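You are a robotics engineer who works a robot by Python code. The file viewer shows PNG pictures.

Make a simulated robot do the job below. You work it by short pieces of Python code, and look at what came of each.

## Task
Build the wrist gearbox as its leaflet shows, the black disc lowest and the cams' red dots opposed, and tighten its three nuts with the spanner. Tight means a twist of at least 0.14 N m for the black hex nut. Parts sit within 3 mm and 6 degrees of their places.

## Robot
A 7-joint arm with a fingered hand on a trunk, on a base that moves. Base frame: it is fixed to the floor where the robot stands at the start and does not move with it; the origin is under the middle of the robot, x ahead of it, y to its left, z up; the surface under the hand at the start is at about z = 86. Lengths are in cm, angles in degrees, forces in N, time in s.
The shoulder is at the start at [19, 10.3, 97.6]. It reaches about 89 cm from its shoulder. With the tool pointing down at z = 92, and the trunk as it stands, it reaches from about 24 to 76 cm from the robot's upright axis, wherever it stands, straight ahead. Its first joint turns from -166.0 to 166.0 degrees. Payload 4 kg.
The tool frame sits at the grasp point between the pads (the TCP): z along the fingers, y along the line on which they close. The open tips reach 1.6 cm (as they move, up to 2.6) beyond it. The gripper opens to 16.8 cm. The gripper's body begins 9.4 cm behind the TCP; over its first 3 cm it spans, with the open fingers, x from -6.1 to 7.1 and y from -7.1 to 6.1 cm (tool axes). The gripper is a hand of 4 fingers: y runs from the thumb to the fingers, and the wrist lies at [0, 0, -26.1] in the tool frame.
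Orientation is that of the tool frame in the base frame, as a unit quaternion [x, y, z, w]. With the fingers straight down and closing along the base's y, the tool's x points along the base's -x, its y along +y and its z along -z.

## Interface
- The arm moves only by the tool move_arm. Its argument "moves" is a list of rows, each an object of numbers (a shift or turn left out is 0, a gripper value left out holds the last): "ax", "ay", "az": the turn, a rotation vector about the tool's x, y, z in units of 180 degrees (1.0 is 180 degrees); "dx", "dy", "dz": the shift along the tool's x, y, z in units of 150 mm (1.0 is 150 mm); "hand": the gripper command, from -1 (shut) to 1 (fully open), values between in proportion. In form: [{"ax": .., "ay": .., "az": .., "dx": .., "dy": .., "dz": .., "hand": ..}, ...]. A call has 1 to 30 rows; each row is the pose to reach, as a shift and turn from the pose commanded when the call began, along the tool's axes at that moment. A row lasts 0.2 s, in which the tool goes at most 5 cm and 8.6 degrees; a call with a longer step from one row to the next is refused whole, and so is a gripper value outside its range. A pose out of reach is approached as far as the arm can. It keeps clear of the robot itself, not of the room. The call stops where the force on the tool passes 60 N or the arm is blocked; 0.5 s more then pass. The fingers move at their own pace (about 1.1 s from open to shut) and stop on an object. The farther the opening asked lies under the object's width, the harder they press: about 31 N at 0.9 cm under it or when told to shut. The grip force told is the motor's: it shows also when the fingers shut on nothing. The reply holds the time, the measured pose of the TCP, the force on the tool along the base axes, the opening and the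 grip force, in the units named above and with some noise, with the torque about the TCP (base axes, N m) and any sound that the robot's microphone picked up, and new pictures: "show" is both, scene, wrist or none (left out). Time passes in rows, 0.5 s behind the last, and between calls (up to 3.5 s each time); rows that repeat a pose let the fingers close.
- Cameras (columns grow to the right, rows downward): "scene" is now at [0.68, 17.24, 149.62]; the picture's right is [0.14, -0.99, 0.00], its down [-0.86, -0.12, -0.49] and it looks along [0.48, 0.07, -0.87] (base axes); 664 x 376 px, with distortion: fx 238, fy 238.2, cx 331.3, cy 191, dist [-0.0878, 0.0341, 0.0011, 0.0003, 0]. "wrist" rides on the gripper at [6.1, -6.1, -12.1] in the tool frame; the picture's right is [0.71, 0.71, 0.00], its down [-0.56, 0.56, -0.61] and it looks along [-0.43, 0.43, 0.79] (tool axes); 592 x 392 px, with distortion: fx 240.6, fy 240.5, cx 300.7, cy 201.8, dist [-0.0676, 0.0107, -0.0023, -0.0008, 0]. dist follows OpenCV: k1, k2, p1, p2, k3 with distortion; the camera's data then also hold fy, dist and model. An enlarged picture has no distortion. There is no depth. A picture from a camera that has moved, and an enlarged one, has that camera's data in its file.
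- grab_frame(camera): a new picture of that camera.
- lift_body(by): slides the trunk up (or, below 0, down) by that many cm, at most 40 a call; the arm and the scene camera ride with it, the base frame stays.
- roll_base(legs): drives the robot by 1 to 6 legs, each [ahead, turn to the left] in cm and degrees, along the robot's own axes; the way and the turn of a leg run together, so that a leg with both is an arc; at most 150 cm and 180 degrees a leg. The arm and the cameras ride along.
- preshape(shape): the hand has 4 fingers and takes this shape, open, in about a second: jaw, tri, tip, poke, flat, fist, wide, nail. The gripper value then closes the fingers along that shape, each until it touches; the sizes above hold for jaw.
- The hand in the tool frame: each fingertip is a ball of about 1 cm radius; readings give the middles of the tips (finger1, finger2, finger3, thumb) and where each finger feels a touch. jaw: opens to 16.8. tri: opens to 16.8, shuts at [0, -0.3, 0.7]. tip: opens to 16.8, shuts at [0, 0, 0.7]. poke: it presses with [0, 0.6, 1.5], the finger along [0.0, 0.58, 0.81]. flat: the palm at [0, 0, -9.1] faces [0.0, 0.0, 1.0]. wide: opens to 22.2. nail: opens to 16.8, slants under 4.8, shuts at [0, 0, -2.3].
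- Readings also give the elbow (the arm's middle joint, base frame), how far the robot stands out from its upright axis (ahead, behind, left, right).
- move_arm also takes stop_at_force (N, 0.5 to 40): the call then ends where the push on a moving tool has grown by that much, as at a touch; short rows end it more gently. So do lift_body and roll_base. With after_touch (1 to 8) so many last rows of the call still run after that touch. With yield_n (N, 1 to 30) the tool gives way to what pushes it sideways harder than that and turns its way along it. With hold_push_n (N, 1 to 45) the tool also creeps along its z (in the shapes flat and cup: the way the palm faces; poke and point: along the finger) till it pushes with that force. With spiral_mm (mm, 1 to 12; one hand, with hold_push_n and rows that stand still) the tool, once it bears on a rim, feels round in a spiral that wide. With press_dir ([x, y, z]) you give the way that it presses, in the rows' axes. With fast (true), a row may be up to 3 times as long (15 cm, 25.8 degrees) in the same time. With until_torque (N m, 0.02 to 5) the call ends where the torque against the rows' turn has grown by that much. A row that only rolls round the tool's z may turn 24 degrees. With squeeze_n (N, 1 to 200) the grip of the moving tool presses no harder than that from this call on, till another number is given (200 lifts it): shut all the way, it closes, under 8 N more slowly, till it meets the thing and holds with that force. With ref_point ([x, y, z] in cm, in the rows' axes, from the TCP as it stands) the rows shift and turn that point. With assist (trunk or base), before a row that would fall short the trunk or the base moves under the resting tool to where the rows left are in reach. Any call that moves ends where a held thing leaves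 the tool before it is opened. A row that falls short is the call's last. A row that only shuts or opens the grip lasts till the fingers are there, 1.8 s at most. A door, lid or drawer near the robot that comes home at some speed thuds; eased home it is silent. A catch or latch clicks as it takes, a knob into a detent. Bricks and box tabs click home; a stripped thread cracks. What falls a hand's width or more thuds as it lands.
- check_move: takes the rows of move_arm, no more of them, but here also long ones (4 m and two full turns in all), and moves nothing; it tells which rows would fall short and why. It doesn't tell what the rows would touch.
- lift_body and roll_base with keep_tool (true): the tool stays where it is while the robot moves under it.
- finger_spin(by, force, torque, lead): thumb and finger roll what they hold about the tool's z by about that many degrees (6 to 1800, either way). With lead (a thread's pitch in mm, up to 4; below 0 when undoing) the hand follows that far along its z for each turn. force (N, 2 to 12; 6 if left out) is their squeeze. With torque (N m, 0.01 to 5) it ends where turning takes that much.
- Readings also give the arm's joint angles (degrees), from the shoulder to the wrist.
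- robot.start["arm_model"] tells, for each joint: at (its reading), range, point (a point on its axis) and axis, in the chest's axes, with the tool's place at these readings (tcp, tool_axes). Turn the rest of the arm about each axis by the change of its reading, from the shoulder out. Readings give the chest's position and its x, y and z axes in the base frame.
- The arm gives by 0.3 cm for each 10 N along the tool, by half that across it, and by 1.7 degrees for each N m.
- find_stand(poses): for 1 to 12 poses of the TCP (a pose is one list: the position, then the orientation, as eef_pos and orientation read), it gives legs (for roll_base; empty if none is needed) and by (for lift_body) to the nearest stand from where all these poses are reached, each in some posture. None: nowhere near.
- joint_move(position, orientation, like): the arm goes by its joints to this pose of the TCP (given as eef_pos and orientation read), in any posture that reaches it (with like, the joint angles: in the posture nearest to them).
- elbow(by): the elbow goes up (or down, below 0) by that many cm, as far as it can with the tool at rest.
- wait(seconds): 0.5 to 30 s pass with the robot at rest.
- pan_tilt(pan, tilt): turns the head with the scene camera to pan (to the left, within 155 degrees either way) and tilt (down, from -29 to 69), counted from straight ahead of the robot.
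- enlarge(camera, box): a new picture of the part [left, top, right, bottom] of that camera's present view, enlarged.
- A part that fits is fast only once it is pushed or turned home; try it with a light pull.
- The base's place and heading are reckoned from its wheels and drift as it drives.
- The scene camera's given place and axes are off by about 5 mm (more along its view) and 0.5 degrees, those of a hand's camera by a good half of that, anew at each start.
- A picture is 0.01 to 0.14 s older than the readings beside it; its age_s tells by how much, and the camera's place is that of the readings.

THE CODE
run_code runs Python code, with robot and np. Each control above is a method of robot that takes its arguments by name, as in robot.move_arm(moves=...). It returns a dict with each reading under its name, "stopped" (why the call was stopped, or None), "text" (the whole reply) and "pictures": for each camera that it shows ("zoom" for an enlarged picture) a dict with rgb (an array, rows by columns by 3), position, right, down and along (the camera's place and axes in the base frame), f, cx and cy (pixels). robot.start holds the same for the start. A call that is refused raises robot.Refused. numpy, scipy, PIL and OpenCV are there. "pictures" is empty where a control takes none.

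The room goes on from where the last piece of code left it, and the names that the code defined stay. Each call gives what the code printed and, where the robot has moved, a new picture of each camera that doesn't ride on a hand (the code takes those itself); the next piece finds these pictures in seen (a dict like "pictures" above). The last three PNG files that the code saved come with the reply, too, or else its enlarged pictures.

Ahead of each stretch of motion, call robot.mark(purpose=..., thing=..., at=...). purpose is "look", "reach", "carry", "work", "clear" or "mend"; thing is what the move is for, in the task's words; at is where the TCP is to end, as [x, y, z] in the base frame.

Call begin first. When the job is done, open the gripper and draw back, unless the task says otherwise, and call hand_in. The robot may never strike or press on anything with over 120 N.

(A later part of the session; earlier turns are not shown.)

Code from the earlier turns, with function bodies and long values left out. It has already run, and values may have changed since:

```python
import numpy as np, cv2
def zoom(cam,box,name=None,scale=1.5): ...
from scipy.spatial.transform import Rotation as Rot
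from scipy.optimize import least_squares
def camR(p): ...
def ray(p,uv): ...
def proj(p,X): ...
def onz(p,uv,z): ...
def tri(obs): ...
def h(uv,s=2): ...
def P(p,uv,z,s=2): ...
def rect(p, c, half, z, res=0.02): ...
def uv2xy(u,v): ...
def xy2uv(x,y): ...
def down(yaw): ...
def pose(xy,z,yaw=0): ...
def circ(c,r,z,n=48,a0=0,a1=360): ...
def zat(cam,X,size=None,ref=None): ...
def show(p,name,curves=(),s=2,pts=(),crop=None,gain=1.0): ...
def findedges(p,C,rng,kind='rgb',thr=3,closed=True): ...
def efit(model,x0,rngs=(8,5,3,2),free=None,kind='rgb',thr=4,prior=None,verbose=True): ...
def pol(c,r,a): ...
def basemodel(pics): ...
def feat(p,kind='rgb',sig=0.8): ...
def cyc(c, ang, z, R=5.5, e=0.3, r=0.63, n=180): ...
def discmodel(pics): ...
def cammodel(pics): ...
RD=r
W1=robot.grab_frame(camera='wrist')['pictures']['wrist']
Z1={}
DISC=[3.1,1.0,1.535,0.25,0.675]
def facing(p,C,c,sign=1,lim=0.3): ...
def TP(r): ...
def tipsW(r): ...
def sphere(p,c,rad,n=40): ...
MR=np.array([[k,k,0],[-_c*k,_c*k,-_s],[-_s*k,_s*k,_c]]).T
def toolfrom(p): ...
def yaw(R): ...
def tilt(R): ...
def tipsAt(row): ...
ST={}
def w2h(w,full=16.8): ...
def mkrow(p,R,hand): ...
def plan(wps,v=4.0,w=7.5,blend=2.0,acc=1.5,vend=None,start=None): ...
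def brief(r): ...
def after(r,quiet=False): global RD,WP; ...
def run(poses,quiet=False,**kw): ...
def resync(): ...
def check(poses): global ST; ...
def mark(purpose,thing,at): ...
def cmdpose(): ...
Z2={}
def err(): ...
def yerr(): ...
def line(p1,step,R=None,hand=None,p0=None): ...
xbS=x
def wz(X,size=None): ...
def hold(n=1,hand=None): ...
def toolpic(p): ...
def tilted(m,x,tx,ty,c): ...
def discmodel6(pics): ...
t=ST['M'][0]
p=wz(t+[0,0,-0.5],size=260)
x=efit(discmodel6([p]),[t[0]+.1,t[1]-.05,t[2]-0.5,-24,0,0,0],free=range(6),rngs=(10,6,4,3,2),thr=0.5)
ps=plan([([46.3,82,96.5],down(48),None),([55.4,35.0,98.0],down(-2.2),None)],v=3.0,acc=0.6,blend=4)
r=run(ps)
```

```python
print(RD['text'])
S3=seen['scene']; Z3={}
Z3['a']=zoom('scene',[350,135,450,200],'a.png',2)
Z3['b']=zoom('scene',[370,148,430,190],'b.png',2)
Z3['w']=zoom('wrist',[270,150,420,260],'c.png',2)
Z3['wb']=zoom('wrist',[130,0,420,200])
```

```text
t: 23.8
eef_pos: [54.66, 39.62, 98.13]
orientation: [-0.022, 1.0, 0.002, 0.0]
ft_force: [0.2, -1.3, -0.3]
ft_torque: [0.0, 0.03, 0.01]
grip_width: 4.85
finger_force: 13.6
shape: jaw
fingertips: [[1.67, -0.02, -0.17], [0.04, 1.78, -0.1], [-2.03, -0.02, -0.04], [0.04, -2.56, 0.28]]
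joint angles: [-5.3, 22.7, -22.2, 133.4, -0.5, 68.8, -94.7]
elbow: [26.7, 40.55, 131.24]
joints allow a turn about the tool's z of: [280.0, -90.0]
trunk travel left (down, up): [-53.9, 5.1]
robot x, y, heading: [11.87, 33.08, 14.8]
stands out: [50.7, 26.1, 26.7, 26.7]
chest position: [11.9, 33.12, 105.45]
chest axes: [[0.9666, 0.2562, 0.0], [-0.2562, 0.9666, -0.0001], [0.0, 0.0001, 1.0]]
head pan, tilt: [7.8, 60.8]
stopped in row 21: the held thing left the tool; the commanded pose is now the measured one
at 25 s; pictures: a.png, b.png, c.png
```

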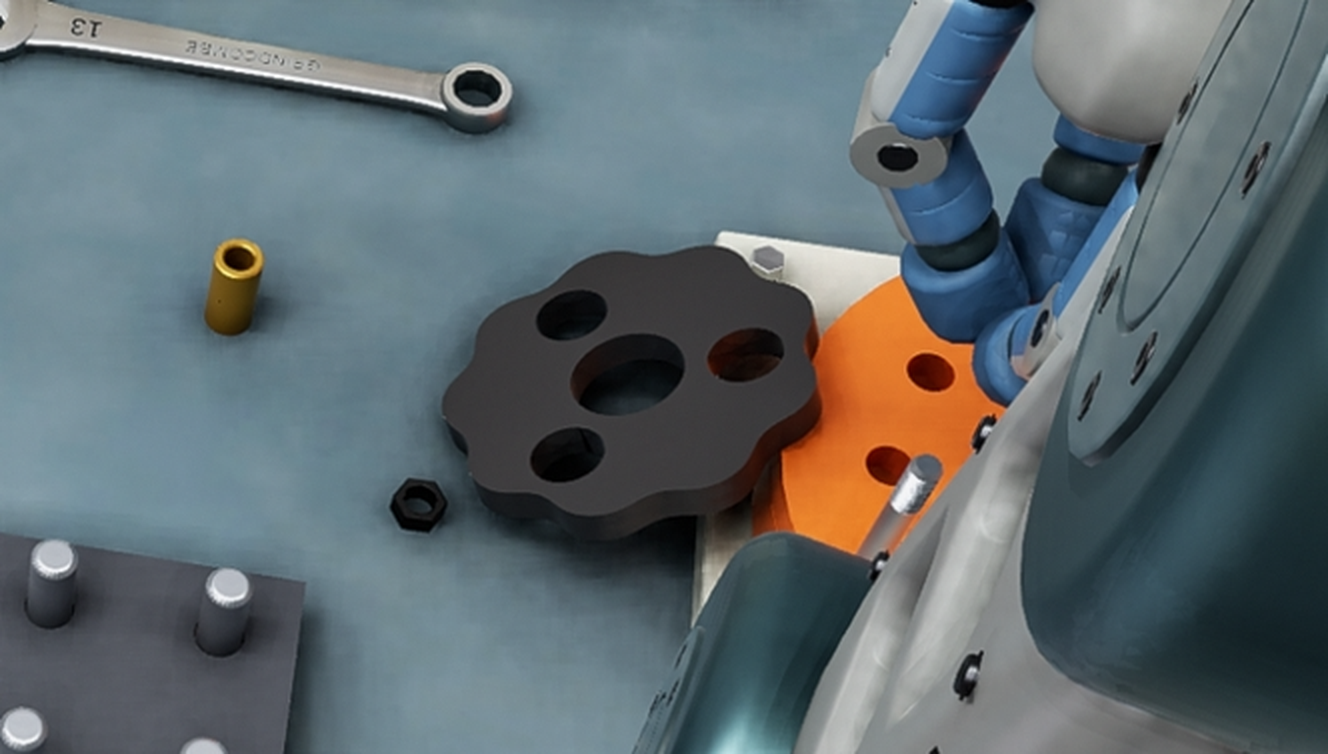

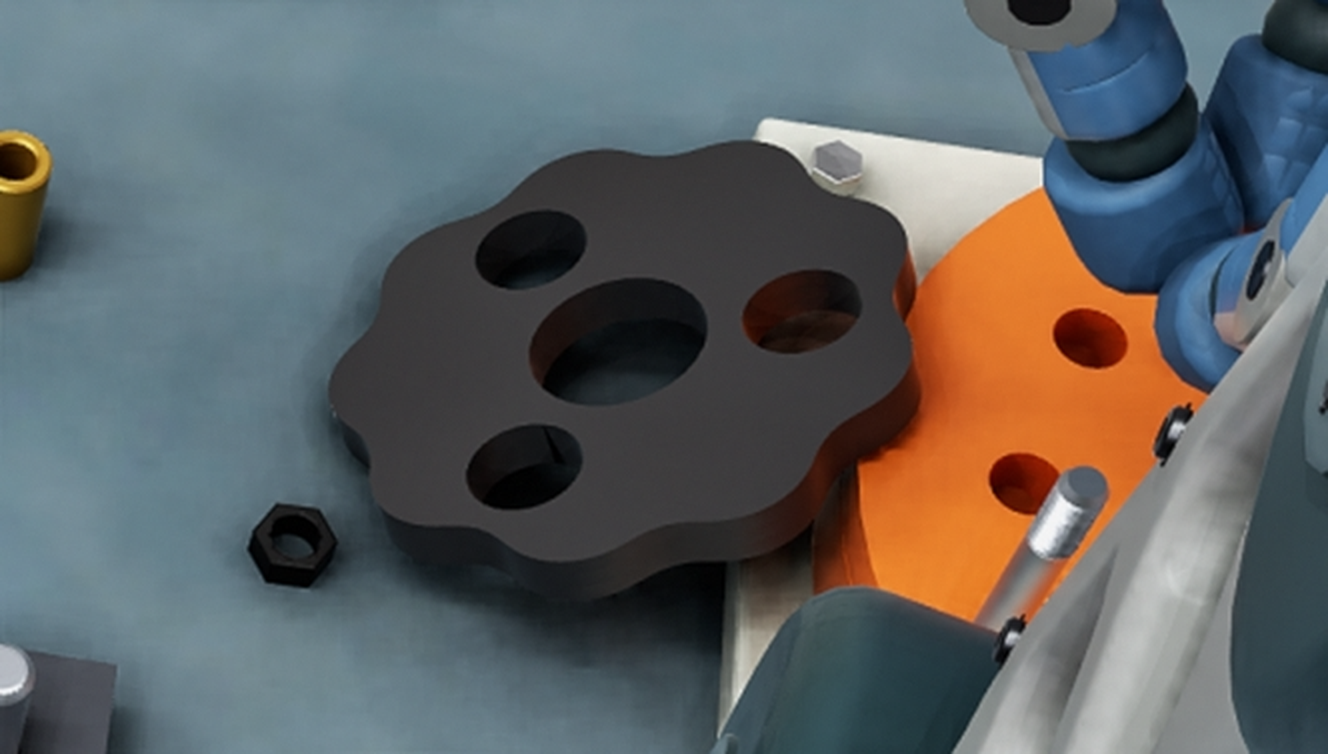

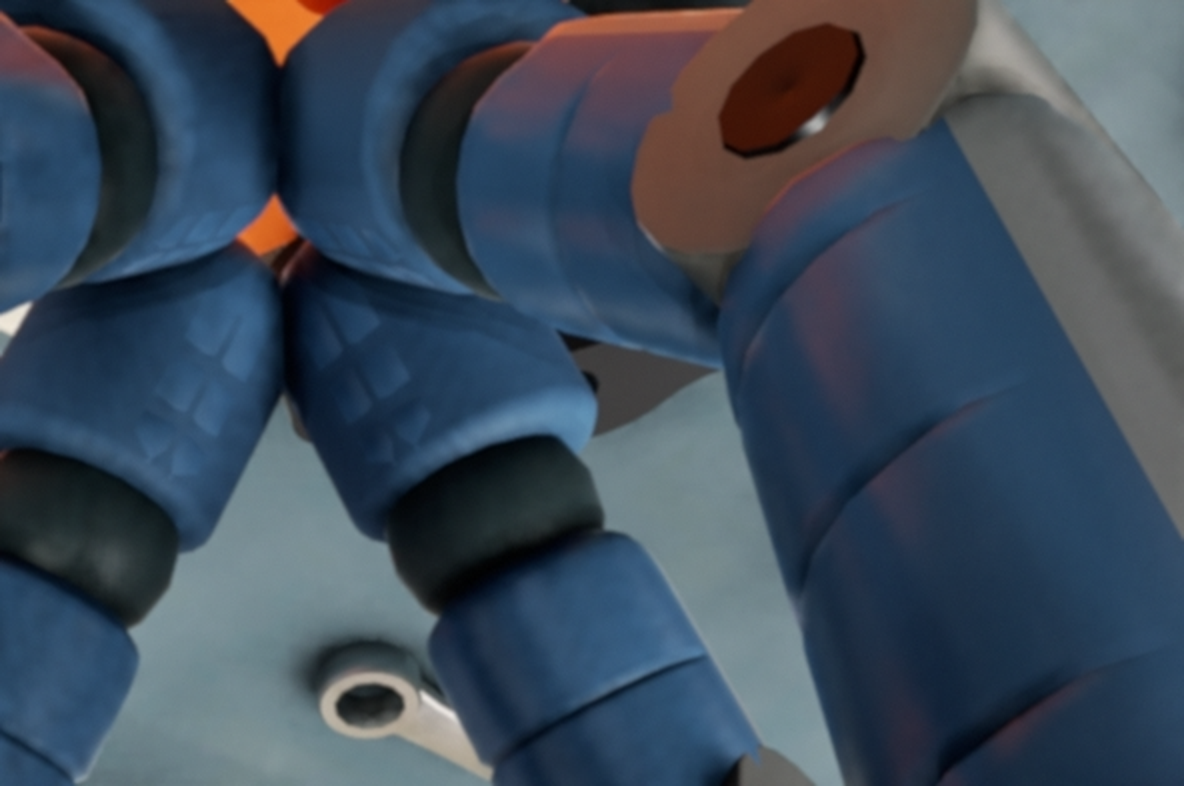

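```python
p=Z3['b']
def discpose(x):
    R=Rot.from_rotvec(np.radians([x[4],x[5],0])); return R
# initial guess from the four hole centres
uvs=h([(618,341),(801,311),(531,250),(524,466)])
def res(x):
    R=Rot.from_rotvec(np.radians([x[4],x[5],0])); pts=np.array([[0,0,0]]+[list(pol((0,0),3.1,x[3]+120*k))+[0] for k in range(3)])
    return (proj(p,R.apply(pts)+x[:3])-uvs).ravel()
s=least_squares(res,[55,48,89,-70,-25,0]); print(s.x,s.fun)
xd=efit(discmodel6([p]),list(s.x)+[0],free=range(6),rngs=(5,4,3,2),thr=0.5); print(xd)
show(p,'a.png',[m[1] for m in discmodel6([p])(xd)],gain=1.4)
p=Z3['wb']
xbW=efit(basemodel([p]),[55.5,34.9,90.3,-77.7,5.5,0.62,8.3],free=[0,1,2,3],rngs=(16,12,8,5,3,2)); print('base wrist',xbW)
show(p,'b.png',[m[1] for m in basemodel([p])(xbW)])
print(ST['M'])
Rd=discpose(xd); C=Rd.apply(cyc((0,0),xd[3],-1.0,5.5,.25,.675))+xd[:3]; print('lowest',C[C[:,2].argmin()],'highest',C[C[:,2].argmax()],'normal',Rd.apply([0,0,1]))
```

```text
[ 55.066  47.23   89.319 -75.872 -26.978   3.014] [-0.34  -0.002  0.112  0.005  0.111  0.     0.117 -0.003]
fit n 324 med|r| 0.10 inl 0.97
[ 54.802  47.254  89.662 -75.779 -26.81    2.819   0.   ]
fit n 255 med|r| 0.22 inl 0.87
base wrist [ 55.662  34.986  90.125 -77.838   5.5     0.62    8.3  ]
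(array([54.611, 39.43 , 98.013]), Rotation.from_matrix(array([[-0.999, -0.046,  0.001],
                            [-0.046,  0.999,  0.004],
                            [-0.002,  0.004, -1.   ]])))
lowest [56.378 50.987 86.568] highest [54.302 42.303 91.071] normal [0.047 0.451 0.891]
at 25 s; pictures: a.png, b.png
```

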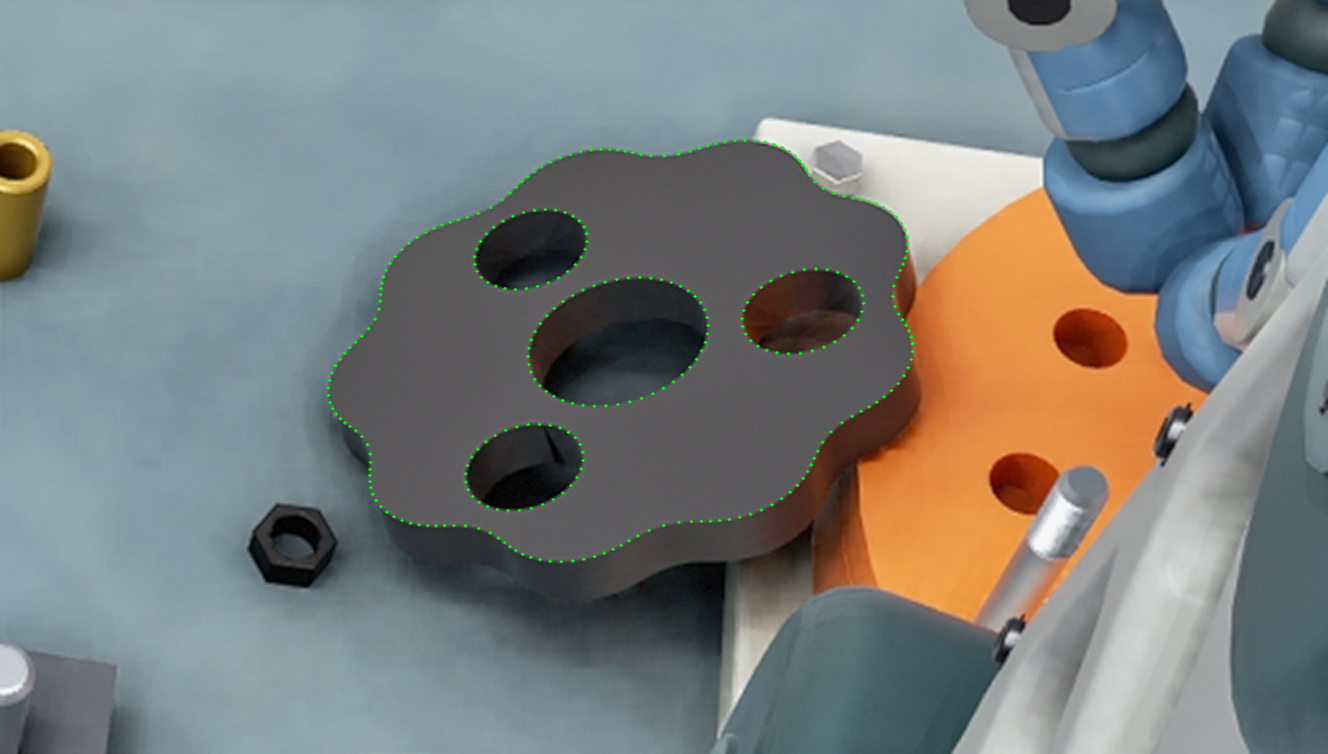

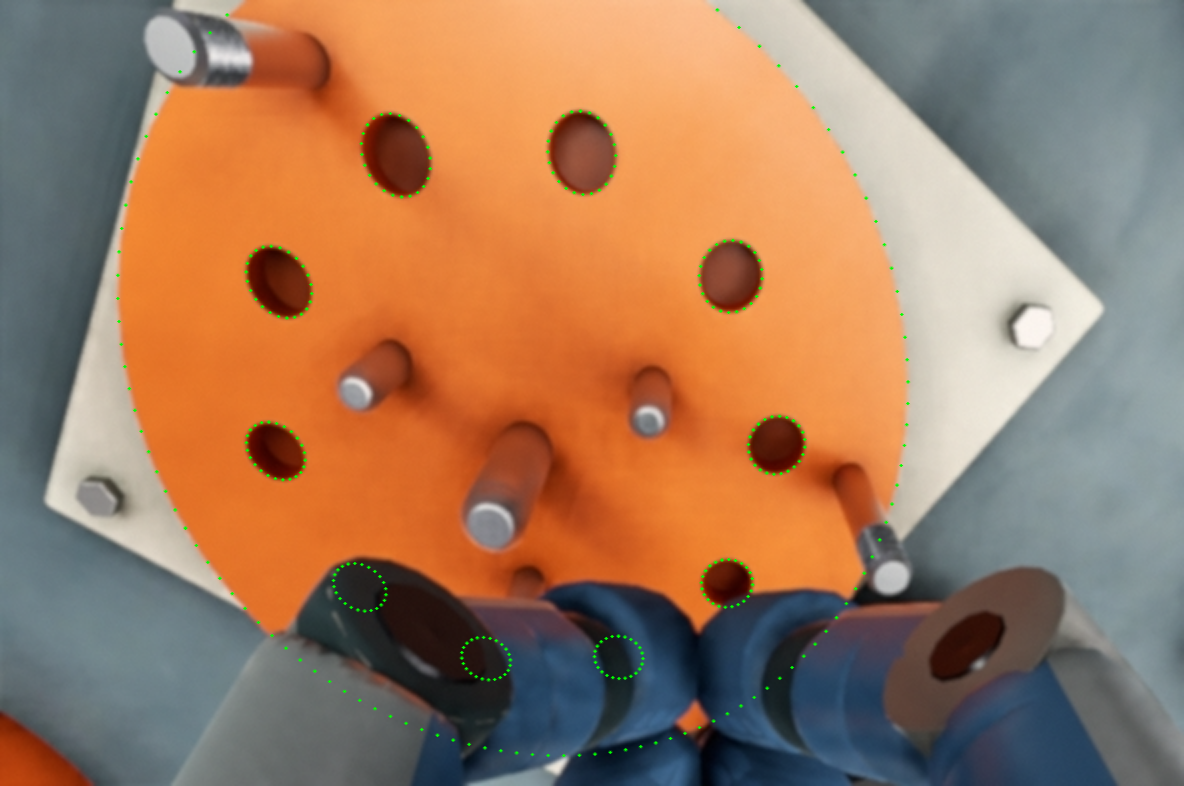

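```python
WP=robot.grab_frame(camera='wrist')['pictures']['wrist']; ST['M']=toolfrom(WP); print(ST['M'][0],yaw(ST['M'][1]),tilt(ST['M'][1]),Z3['wb']['position'],WP['position'])
print(tipsAt({'dx':0.0}))
Wt=toolpic(W1)
def onplane(p,uv,ax,val):
    d=ray(p,uv); t=(val-p['position'][ax])/d[:,ax]; return (p['position']+d*t[:,None])[0]
for o,a,b in [(16.8,(285,231),(930,231)),(12.4,(257,222),(957,222)),(11.47,(268,225),(945,226)),(9.85,(285,232),(918,236)),(4.85,(385,272),(808,287))]:
    print(o,onplane(Wt,h(a),0,1.1),onplane(Wt,h(b),1,-1.1))
# silhouette fit of the tips at 11.47 opening
t1=toolpic(Z2['t1']); t2=toolpic(Z2['t2'])
sil1=h([(402,197),(480,189),(570,182),(660,203),(750,265),(808,338),(843,435),(837,540),(790,620),(700,672),(600,722)])
top1=h([(233,295),(268,255),(305,217)])
sil2=h([(340,612),(300,505),(268,410),(262,330),(280,280),(305,240),(350,208),(400,194),(470,195),(553,222),(585,255),(612,292),(660,395),(700,485),(706,520),(695,555)])
def tipcloud(r,z,s,R,f,L,dirv,n=24,m=7,f2=0.3):
    e=np.array([dirv[0],dirv[1],0.]); ez=np.array([0,0,1.]); a=-np.sin(s)*e+np.cos(s)*ez; b=np.cos(s)*e+np.sin(s)*ez; c=np.cross(a,b)
    E=r*e+z*ez; th=np.linspace(0,2*np.pi,n,endpoint=False); ring=np.outer(np.cos(th),b)+np.outer(np.sin(th),c); out=[]
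    for ph in np.linspace(0,np.pi/2,m):
        out.append(E+a*(-f+f*np.sin(ph))+ring*(R-f+f*np.cos(ph))); out.append(E+a*(-L+f2-f2*np.sin(ph))+ring*(R-f2+f2*np.cos(ph)))
    return np.vstack(out)
def hulld(p,C,pts):
    H=cv2.convexHull(proj(p,C).astype(np.float32)); return np.array([cv2.pointPolygonTest(H,(float(u),float(v)),True) for u,v in pts])
def res(x):
    r,z,s,R,f,L,ox,oy=x; o=np.array([ox,oy,0])
    return np.r_[hulld(t1,tipcloud(r,z,s,R,f,L,(0,-1),48)+o,np.vstack([sil1,top1])),hulld(t2,tipcloud(r,z,s,R,f,L,(0,1),48)+o,sil2),ox*3,oy*3]
s=least_squares(res,[6.5,1.3,0.4,1.2,0.5,2.2,0,0],diff_step=None,x_scale=0.1,jac=lambda x:np.array([(res(x+d)-res(x-d))/0.01 for d in np.eye(8)*0.005]).T); print(s.x,np.degrees(s.x[2]),s.fun.round(1))
r_,z_,s_,R_,f_,L_,ox,oy=s.x; C=tipcloud(r_,z_,s_,R_,f_,L_,(0,1)); print('lowest',C[C[:,2].argmax()],'inner',C[C[:,1].argmin()])
show(t2,'a.png',[C+[ox,oy,0]],gain=1.5);
```

```text
[54.701 39.446 97.996] 2.5539228253823296 [0.091 0.24 ] [ 48.86  33.03 110.01] [ 48.86  33.03 110.01]
[[53.6 39.5 97.4]
 [54.6 40.7 97.3]
 [56.  39.6 97.4]
 [54.7 38.2 97.4]]
16.8 [ 1.1   -7.895 -4.876] [ 7.992 -1.1   -5.058]
12.4 [ 1.1   -8.201 -5.113] [ 8.284 -1.1   -5.27 ]
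11.47 [ 1.1   -8.09  -5.011] [ 8.157 -1.1   -5.178]
9.85 [ 1.1   -7.884 -4.897] [ 7.844 -1.1   -4.979]
4.85 [ 1.1   -6.474 -4.084] [ 6.194 -1.1   -4.268]
[6.902 2.209 0.206 1.272 1.412 3.169 0.079 0.072] 11.818040625094467 [ 2.1  0.3 -0.9  0.5  3.1  2.9  1.6 -0.3 -2.5  0.2 -1.  -2.3  1.4 -1.5  2.9  1.7  1.1 -0.9 -0.8 -1.5 -0.7  0.8  1.1 -4.1 -1.8 -2.5 -1.3 -0.2  0.5  1.6  0.2
  0.2]
lowest [0.    7.039 2.238] inner [-0.     5.918  0.934]
at 25 s; pictures: scene, a.png
```

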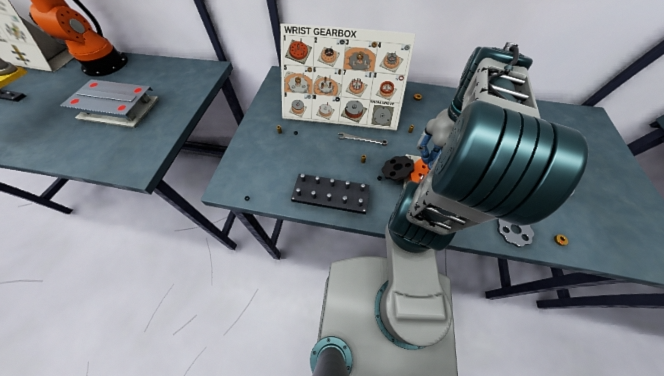

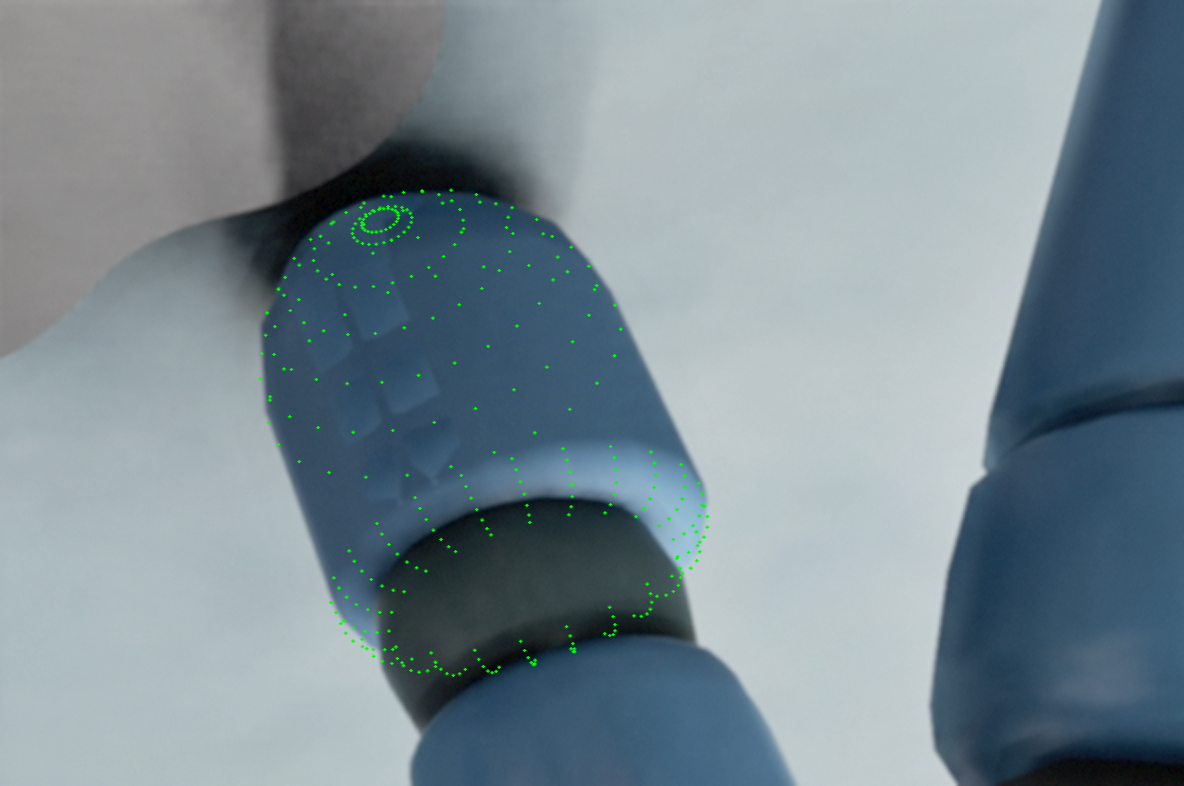

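```python
def num(res,x0,d=0.005,**kw):
    n=len(x0); return least_squares(res,x0,x_scale=0.1,jac=lambda x:np.array([(res(x+e)-res(x-e))/(2*d) for e in np.eye(n)*d]).T,**kw)
def res(x):
    r,z,s,R,f,L,ox,oy=x; o=np.array([ox,oy,0]); C=tipcloud(r,z,s,R,f,L,(0,1),48)
    return np.r_[hulld(t1,tipcloud(r,z,s,R,f,L,(0,-1),48)+o,np.vstack([sil1,top1])),hulld(t2,C+o,sil2),ox*3,oy*3,(C[:,2].max()-1.5)*100]
s=num(res,[6.5,1.3,0.25,1.2,0.7,2.2,0,0]); print(s.x,np.degrees(s.x[2]),s.fun.round(1))
r_,z_,s_,R_,f_,L_,ox,oy=s.x; C=tipcloud(r_,z_,s_,R_,f_,L_,(0,1)); print('lowest',C[C[:,2].argmax()],'inner',C[C[:,1].argmin()])
show(t2,'a.png',[C+[ox,oy,0]],gain=1.5); show(t1,'b.png',[tipcloud(r_,z_,s_,R_,f_,L_,(0,-1))+[ox,oy,0]],gain=1.5)
show(Z2['tips'],'c.png');
```

```text
[ 6.548  1.474  0.206  1.207  1.336  3.015  0.388 -0.245] 11.824628571462158 [ 2.1  0.4 -0.9  0.5  3.1  2.9  1.6 -0.2 -2.5  0.2 -1.  -2.3  1.3 -1.5  2.9  1.7  1.1 -0.9 -0.8 -1.5 -0.7  0.8  1.1 -4.1 -1.8 -2.5 -1.3 -0.3  0.4  1.7  1.2
 -0.7  0. ]
lowest [0.    6.674 1.5  ] inner [-0.     5.614  0.267]
at 25 s; pictures: a.png, b.png, c.png
```

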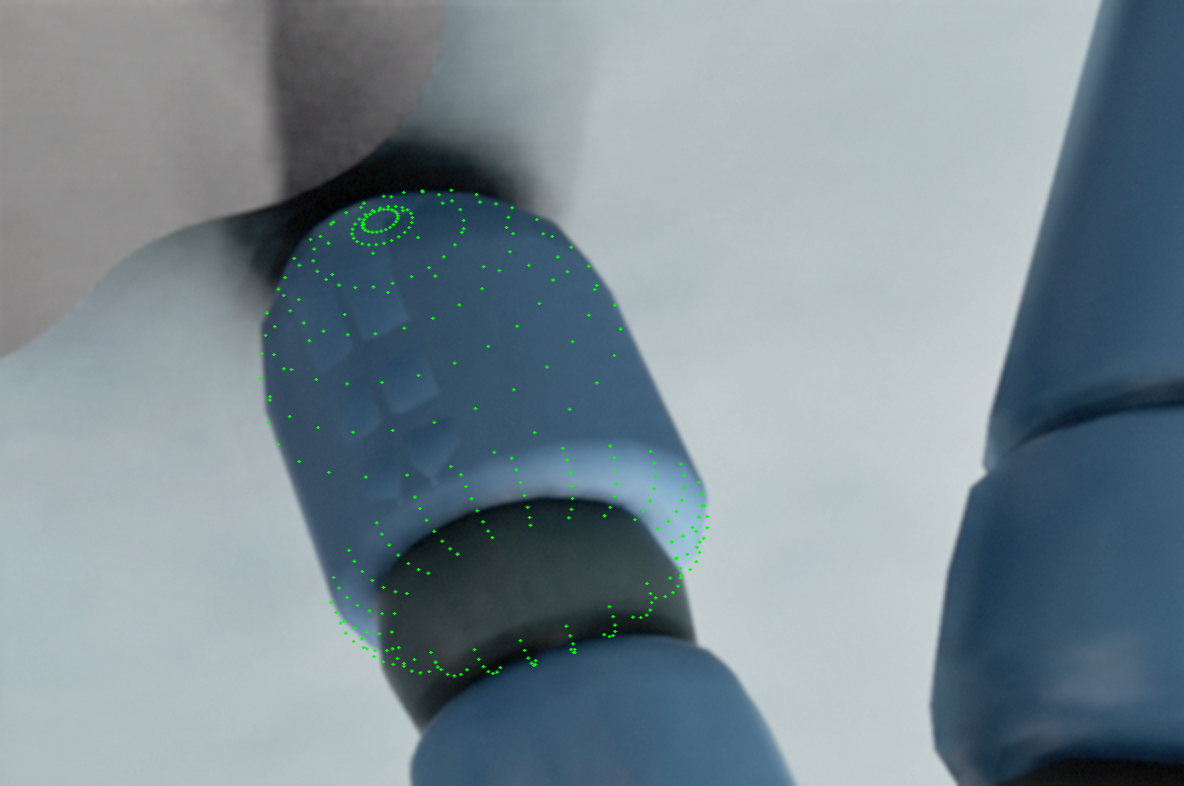

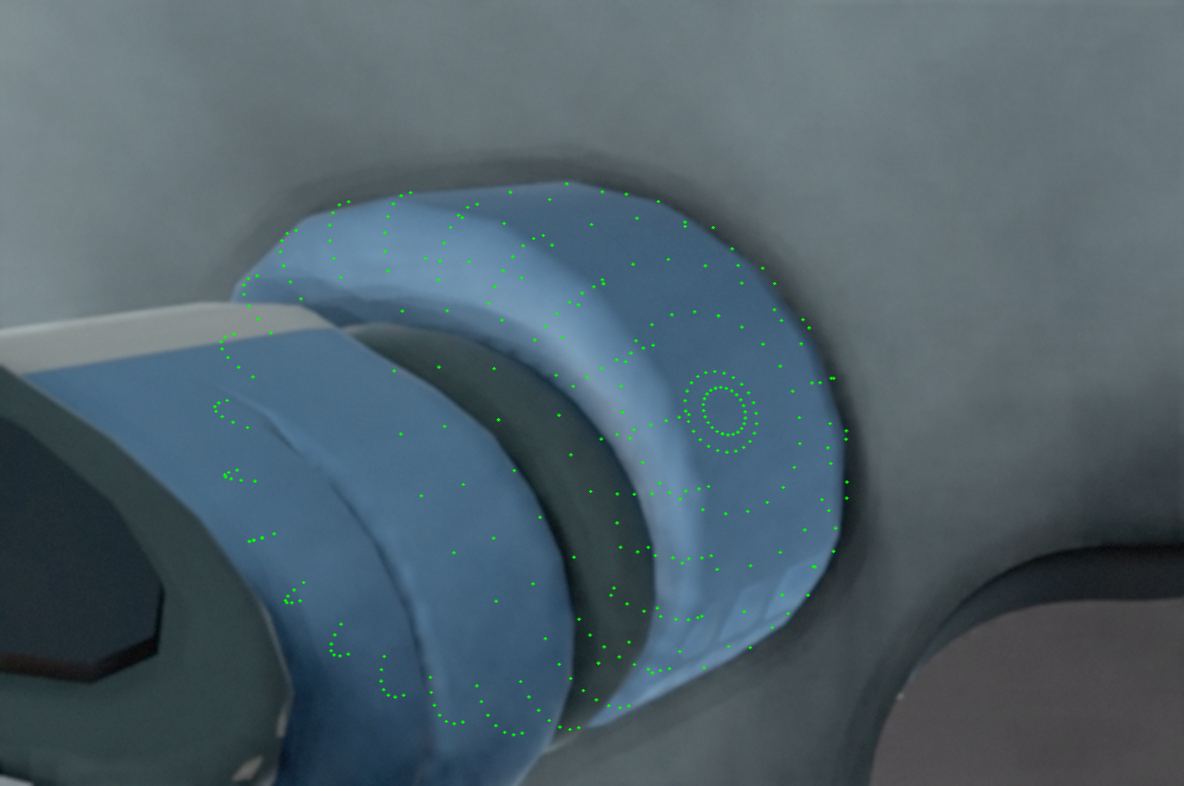

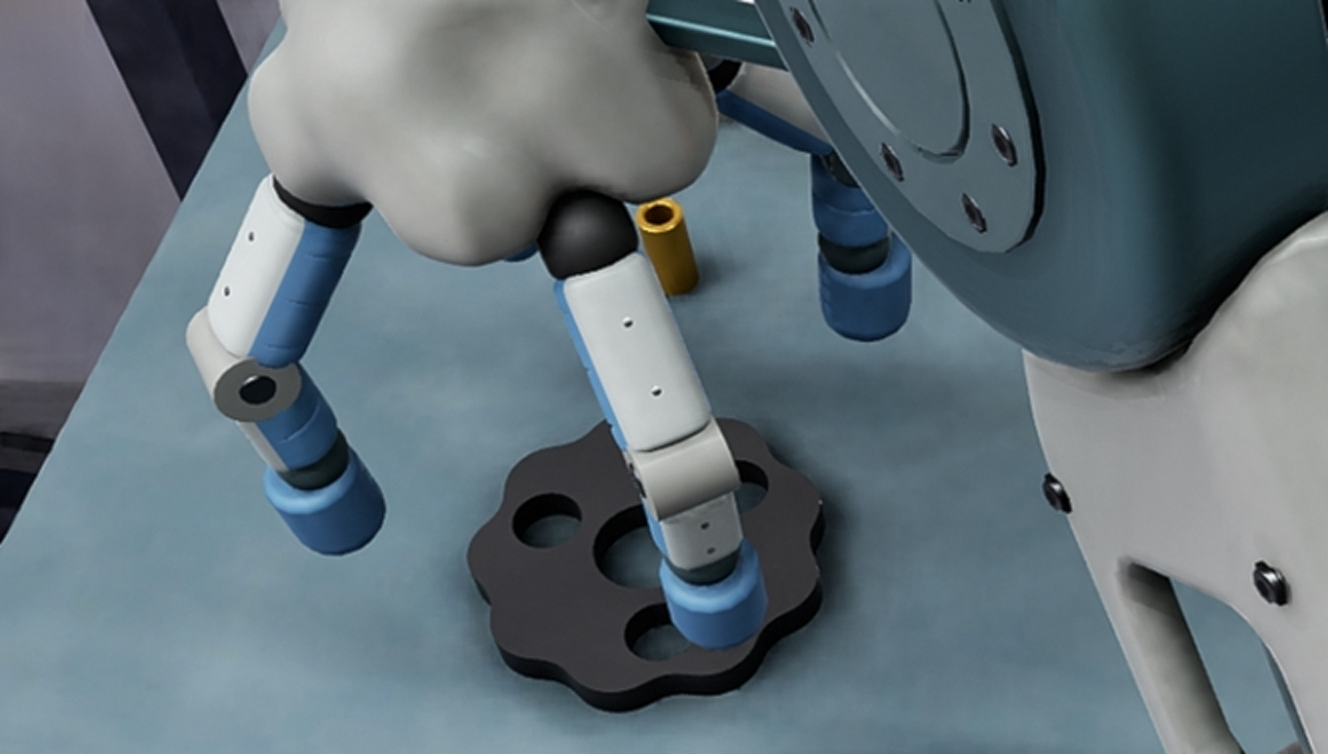

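```python
def resync():
    global RD
    t,R=ST['M']; F=np.array(RD['fingertips']); p,Rc=cmdpose(); cp=p+Rc.apply(ST['off'])
    ST['CP']=cp; ST['CR']=Rc
    print('   resync cmd',ST['CP'],'yaw %.2f'%yaw(Rc),'tilt',tilt(Rc),'meas-cmd',t-cp)
p_,Rc=cmdpose(); ST['CR']=Rc; ST['CP']=ST['M'][0]-[0.15,0.0,0.03]; ST['hand']=-1.0; print(yaw(Rc),tilt(Rc))
mark('mend','black disc',[55.2,47.3,89.7])
ps=plan([([54.9,43,101.5],down(-40),-0.2),([55.5,49.5,101.0],down(-105),0.6)],v=4,blend=3)
check(ps); r=run(ps,squeeze_n=200,quiet=True)
r=after(robot.preshape(shape='nail')); ST['hand']=1.0; print(r['fingertips'])
show(WP,'a.png');
```

```text
2.572122352249451 [0.013 0.134]
code21:31: RuntimeWarning: divide by zero encountered in divide
  T=np.concatenate([[0],np.cumsum(ds/V[1:])]); n=max(1,int(np.ceil(T[-1]-0.05)))
Traceback (most recent call last):
  File "code34", line 9, in <module>
    ps=plan([([54.9,43,101.5],down(-40),-0.2),([55.5,49.5,101.0],down(-105),0.6)],v=4,blend=3)
  File "code21", line 31, in plan
    T=np.concatenate([[0],np.cumsum(ds/V[1:])]); n=max(1,int(np.ceil(T[-1]-0.05)))
                                                         ~~~^^^^^^^^^^^^^^^^^^^^^
OverflowError: cannot convert float infinity to integer
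at 25 s; pictures: scene
```

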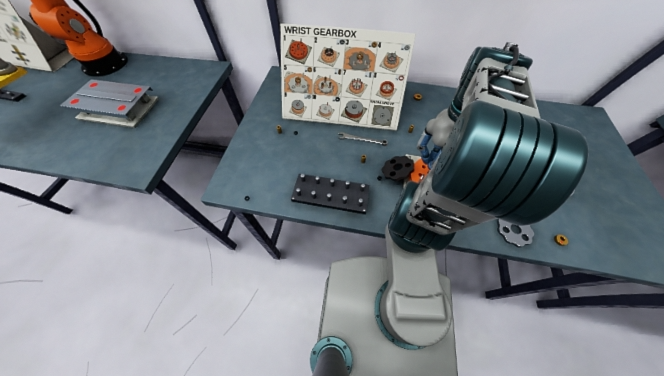

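```python
_plan=plan
def plan(wps,v=4.0,**kw): return _plan([tuple(w[:3])+((float(w[3]),) if len(w)>3 else ()) for w in wps],v=float(v),**kw)
ps=plan([([54.9,43,101.5],down(-40),-0.2),([55.5,49.5,101.0],down(-105),0.6)],v=4,w=8.2,blend=3)
check(ps); r=run(ps,squeeze_n=200,quiet=True)
r=after(robot.preshape(shape='nail')); ST['hand']=1.0; print(r['fingertips'])
show(WP,'a.png');
```

```text
16 rows: every row is in reach
t 29.8 stop: None | tcp [ 55.451  49.642 101.013] yaw -104.83 tilt [0.12  0.047] err [-0.049  0.142  0.013] trunk [-53.9, 5.1]
    {'ft_force': [-0.6, -0.1, 0.2], 'ft_torque': [-0.01, -0.01, -0.01], 'grip_width': 16.66, 'finger_force': 0.0, 'joint angles': [-31.9, 40.6, -11.9, 118.6, -0.2, 73.2, 21.0]}
[[12.16, -0.07, -1.15], [0.0, 9.33, 0.57], [-12.24, -0.06, -1.3], [-0.03, -9.39, 0.66]]
at 30 s; pictures: scene, a.png
```

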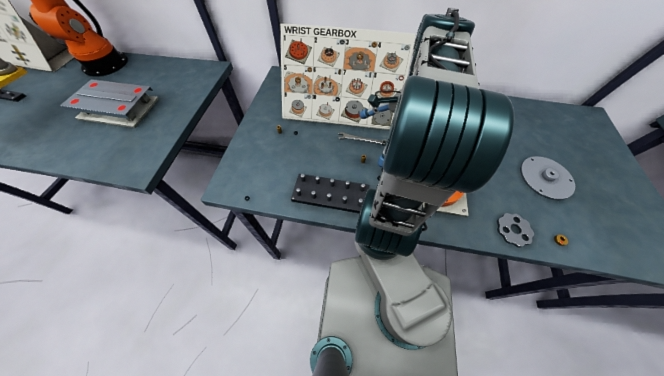

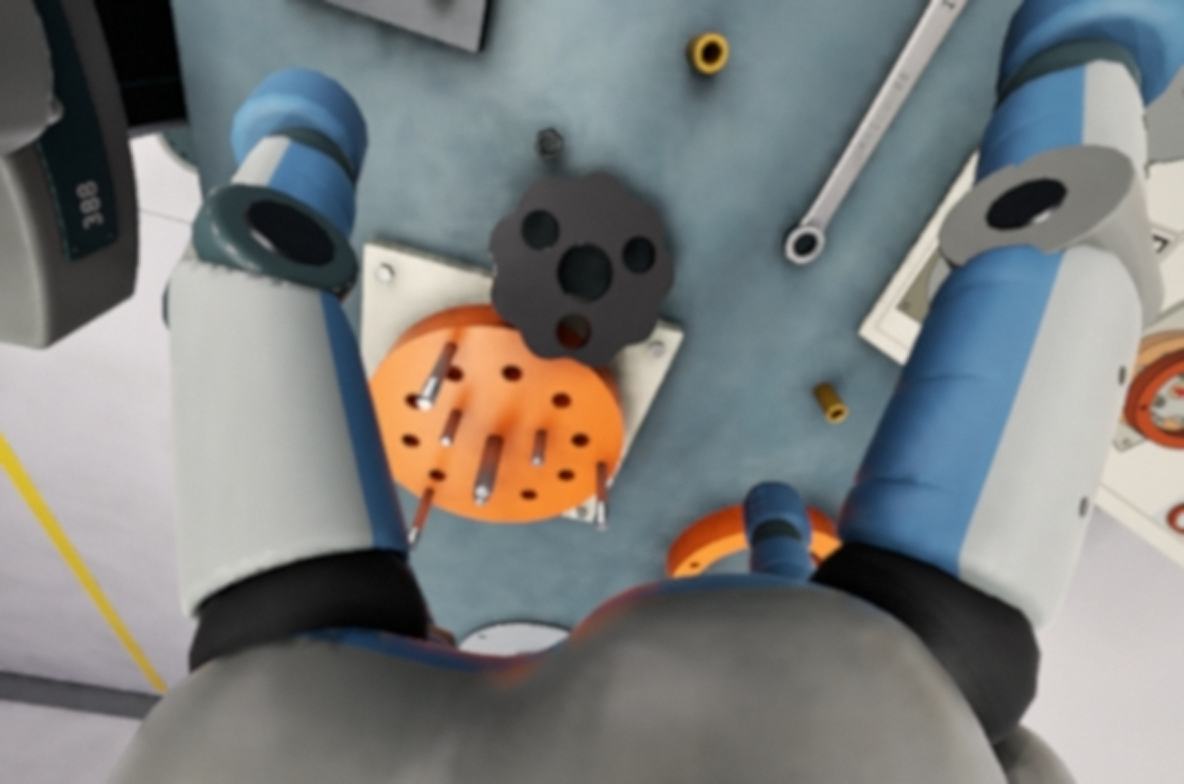

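```python
Z4={}
Z4['base']=zoom('wrist',[170,140,350,280]); Z4['disc']=zoom('wrist',[230,60,370,190]); Z4['span']=zoom('wrist',[370,0,500,140]); Z4['sl']=zoom('wrist',[310,0,409,65]); Z4['slC']=zoom('wrist',[365,170,464,235])
CAL={'w':np.zeros(6),'s':np.zeros(6)}
def iswrist(p): return p['rgb'].shape[1]==592
def cal(p,cw=None,cs=None):
    if p.get('_cal'): p=p['_raw']
    feat(p); q=dict(p); q['_cal']=True; q['_raw']=p
    if iswrist(p):
        c=CAL['w'] if cw is None else cw
        if '_t' not in p: p['_t'],p['_R']=toolfrom(p)
        t,R=p['_t'],p['_R']; q['_t'],q['_R']=t,R
        q['position']=p['position']+R.apply(c[:3]); M=(R*Rot.from_rotvec(np.radians(c[3:]))).as_matrix()@MR
    else:
        c=CAL['s'] if cs is None else cs
        q['position']=p['position']+c[:3]; M=Rot.from_rotvec(np.radians(c[3:])).as_matrix()@camR(p)
    q['right'],q['down'],q['along']=M.T
    return q
def bm(x): return list(x[:4])+[5.5,0.622,8.3]
xb4=efit(basemodel([Z4['base']]),bm([55.5,34.9,90.2,-77.8]),free=[0,1,2,3],rngs=(16,12,8,5,3,2)); print(xb4)
xd4=efit(discmodel6([Z4['disc']]),[55.1,47.4,89.4,-75.8,-26.8,2.8,0],free=range(6),rngs=(16,12,8,5,3,2),thr=0.5); print(xd4)
show(Z4['disc'],'a.png',[m[1] for m in discmodel6([Z4['disc']])(xd4)]); show(Z4['base'],'b.png',[m[1] for m in basemodel([Z4['base']])(xb4)])
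# freeze measured edges per picture, for the bundle
OBS=[]
def addobs(p,name,mk,x,rng=2,thr=0.5):
    D=[]
    for m in mk([p])(x):
        E,n,ok=findedges(m[0],m[1],rng,'rgb',thr,m[2]); rr=((proj(p,m[1])-E)*n).sum(1)
        if len(m)>3: ok&=m[3]
        D.append((E,n,ok&(np.abs(rr)<1.2)))
    OBS.append((p.get('_raw',p),name,mk,D))
basemk=lambda pics:(lambda x:basemodel(pics)(bm(x)))
discmk=lambda pics:(lambda x:discmodel(pics)(list(x[:4])+[0]+DISC))
disc6mk=lambda pics:(lambda x:discmodel6(pics)(list(x[:6])+[0]))
addobs(Z4['base'],'base',basemk,xb4[:4],thr=4); addobs(Z3['wb'],'base',basemk,xbW[:4],thr=4); addobs(Z2['base'],'base',basemk,xbS[:4],thr=4)
addobs(Z4['disc'],'lean',disc6mk,xd4[:6]); addobs(Z3['b'],'lean',disc6mk,xd[:6])
for p,x0 in ((Z1['disc'],[45.9,85.02,87.27,-24.3]),(Z1['wdisc'],[46.14,85.12,87.17,-23.8]),(Z2['wdisc'],[46.32,85.05,87.29,-23.9]),(Z2['wdisc2'],[46.45,85.1,87.34,-23.9])):
    x=efit(discmk([p]),x0,rngs=(3,2),thr=0.5,verbose=False); addobs(p,'flat',discmk,x)
OBJ={'base':np.array([55.5,34.9,90.2,-77.8]),'lean':xd4[:6].copy(),'flat':np.array([46.3,85.1,87.3,-24.0])}
def bundle(sigp=0.03,sigr=0.03):
    names=list(OBJ); sizes=[len(OBJ[k]) for k in names]
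    poses=sorted({tuple(o[0]['position']) for o in OBS if iswrist(o[0])}); 
    x0=np.r_[CAL['w'],CAL['s'],np.concatenate([OBJ[k] for k in names]),np.zeros(6*len(poses))]; n0=12+sum(sizes)
    def res(x,rep=False):
        O={};i=12
        for k,s in zip(names,sizes): O[k]=x[i:i+s]; i+=s
        out=[]
        for p,name,mk,D in OBS:
            e=x[n0+6*poses.index(tuple(p['position'])):][:6] if iswrist(p) else 0
            q=cal(p,x[:6]+e,x[6:12]); r=np.concatenate([((proj(q,m[1])-E)*n).sum(1)[ok] for m,(E,n,ok) in zip(mk([q])(O[name]),D)])
            if rep: print(name,'w' if iswrist(p) else 's',len(r),'rms %.2f'%np.sqrt(np.mean(r**2)),e)
            out.append(r/0.5*np.sqrt(60/max(60,len(r))))
        out+=[x[:2]/0.3,[x[2]/0.001],x[3:6]/0.4,x[6:9]/0.6,x[9:12]/0.6,(x[n0:].reshape(-1,6)/([sigp]*3+[sigr]*3)).ravel()]
        return np.concatenate(out) if not rep else O
    s=least_squares(res,x0,x_scale='jac'); O=res(s.x,True)
    sd=np.sqrt(np.diag(np.linalg.inv(s.jac.T@s.jac)))
    CAL['w'],CAL['s']=s.x[:6].copy(),s.x[6:12].copy(); OBJ.update({k:v.copy() for k,v in O.items()}); print(CAL,sd[:12],OBJ)
bundle()
```

```text
fit n 325 med|r| 0.28 inl 0.89
[ 55.677  35.637  90.15  -77.721   5.5     0.622   8.3  ]
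fit n 320 med|r| 0.20 inl 0.89
[ 55.397  48.101  89.28  -75.445 -26.821   3.059   0.   ]
base w 304 rms 0.32 [-0.008 -0.01   0.019 -0.005 -0.006 -0.009]
base w 230 rms 0.26 [ 0.014  0.037 -0.018 -0.009  0.01  -0.009]
base s 351 rms 0.18 0
lean w 308 rms 0.37 [-0.008 -0.01   0.019 -0.005 -0.006 -0.009]
lean s 319 rms 0.33 0
flat s 312 rms 0.19 0
flat w 318 rms 0.25 [-0.031 -0.02  -0.019 -0.002 -0.02   0.019]
flat w 317 rms 0.34 [-0.052 -0.043 -0.014  0.016 -0.014  0.011]
flat w 318 rms 0.30 [ 0.074  0.038  0.031 -0.001  0.031 -0.012]
{'w': array([-0.314,  0.23 , -0.   , -0.205,  0.206,  0.1  ]), 's': array([ 0.468,  0.071, -0.338,  0.249, -0.161,  0.234])} [0.029 0.026 0.001 0.044 0.043 0.074 0.081 0.09  0.081 0.05  0.079 0.066] {'base': array([ 55.873,  35.333,  90.113, -77.955]), 'lean': array([ 55.619,  47.769,  89.227, -75.502, -26.452,   2.333]), 'flat': array([ 46.328,  85.449,  87.305, -24.074])}
at 30 s; pictures: a.png, b.png
```

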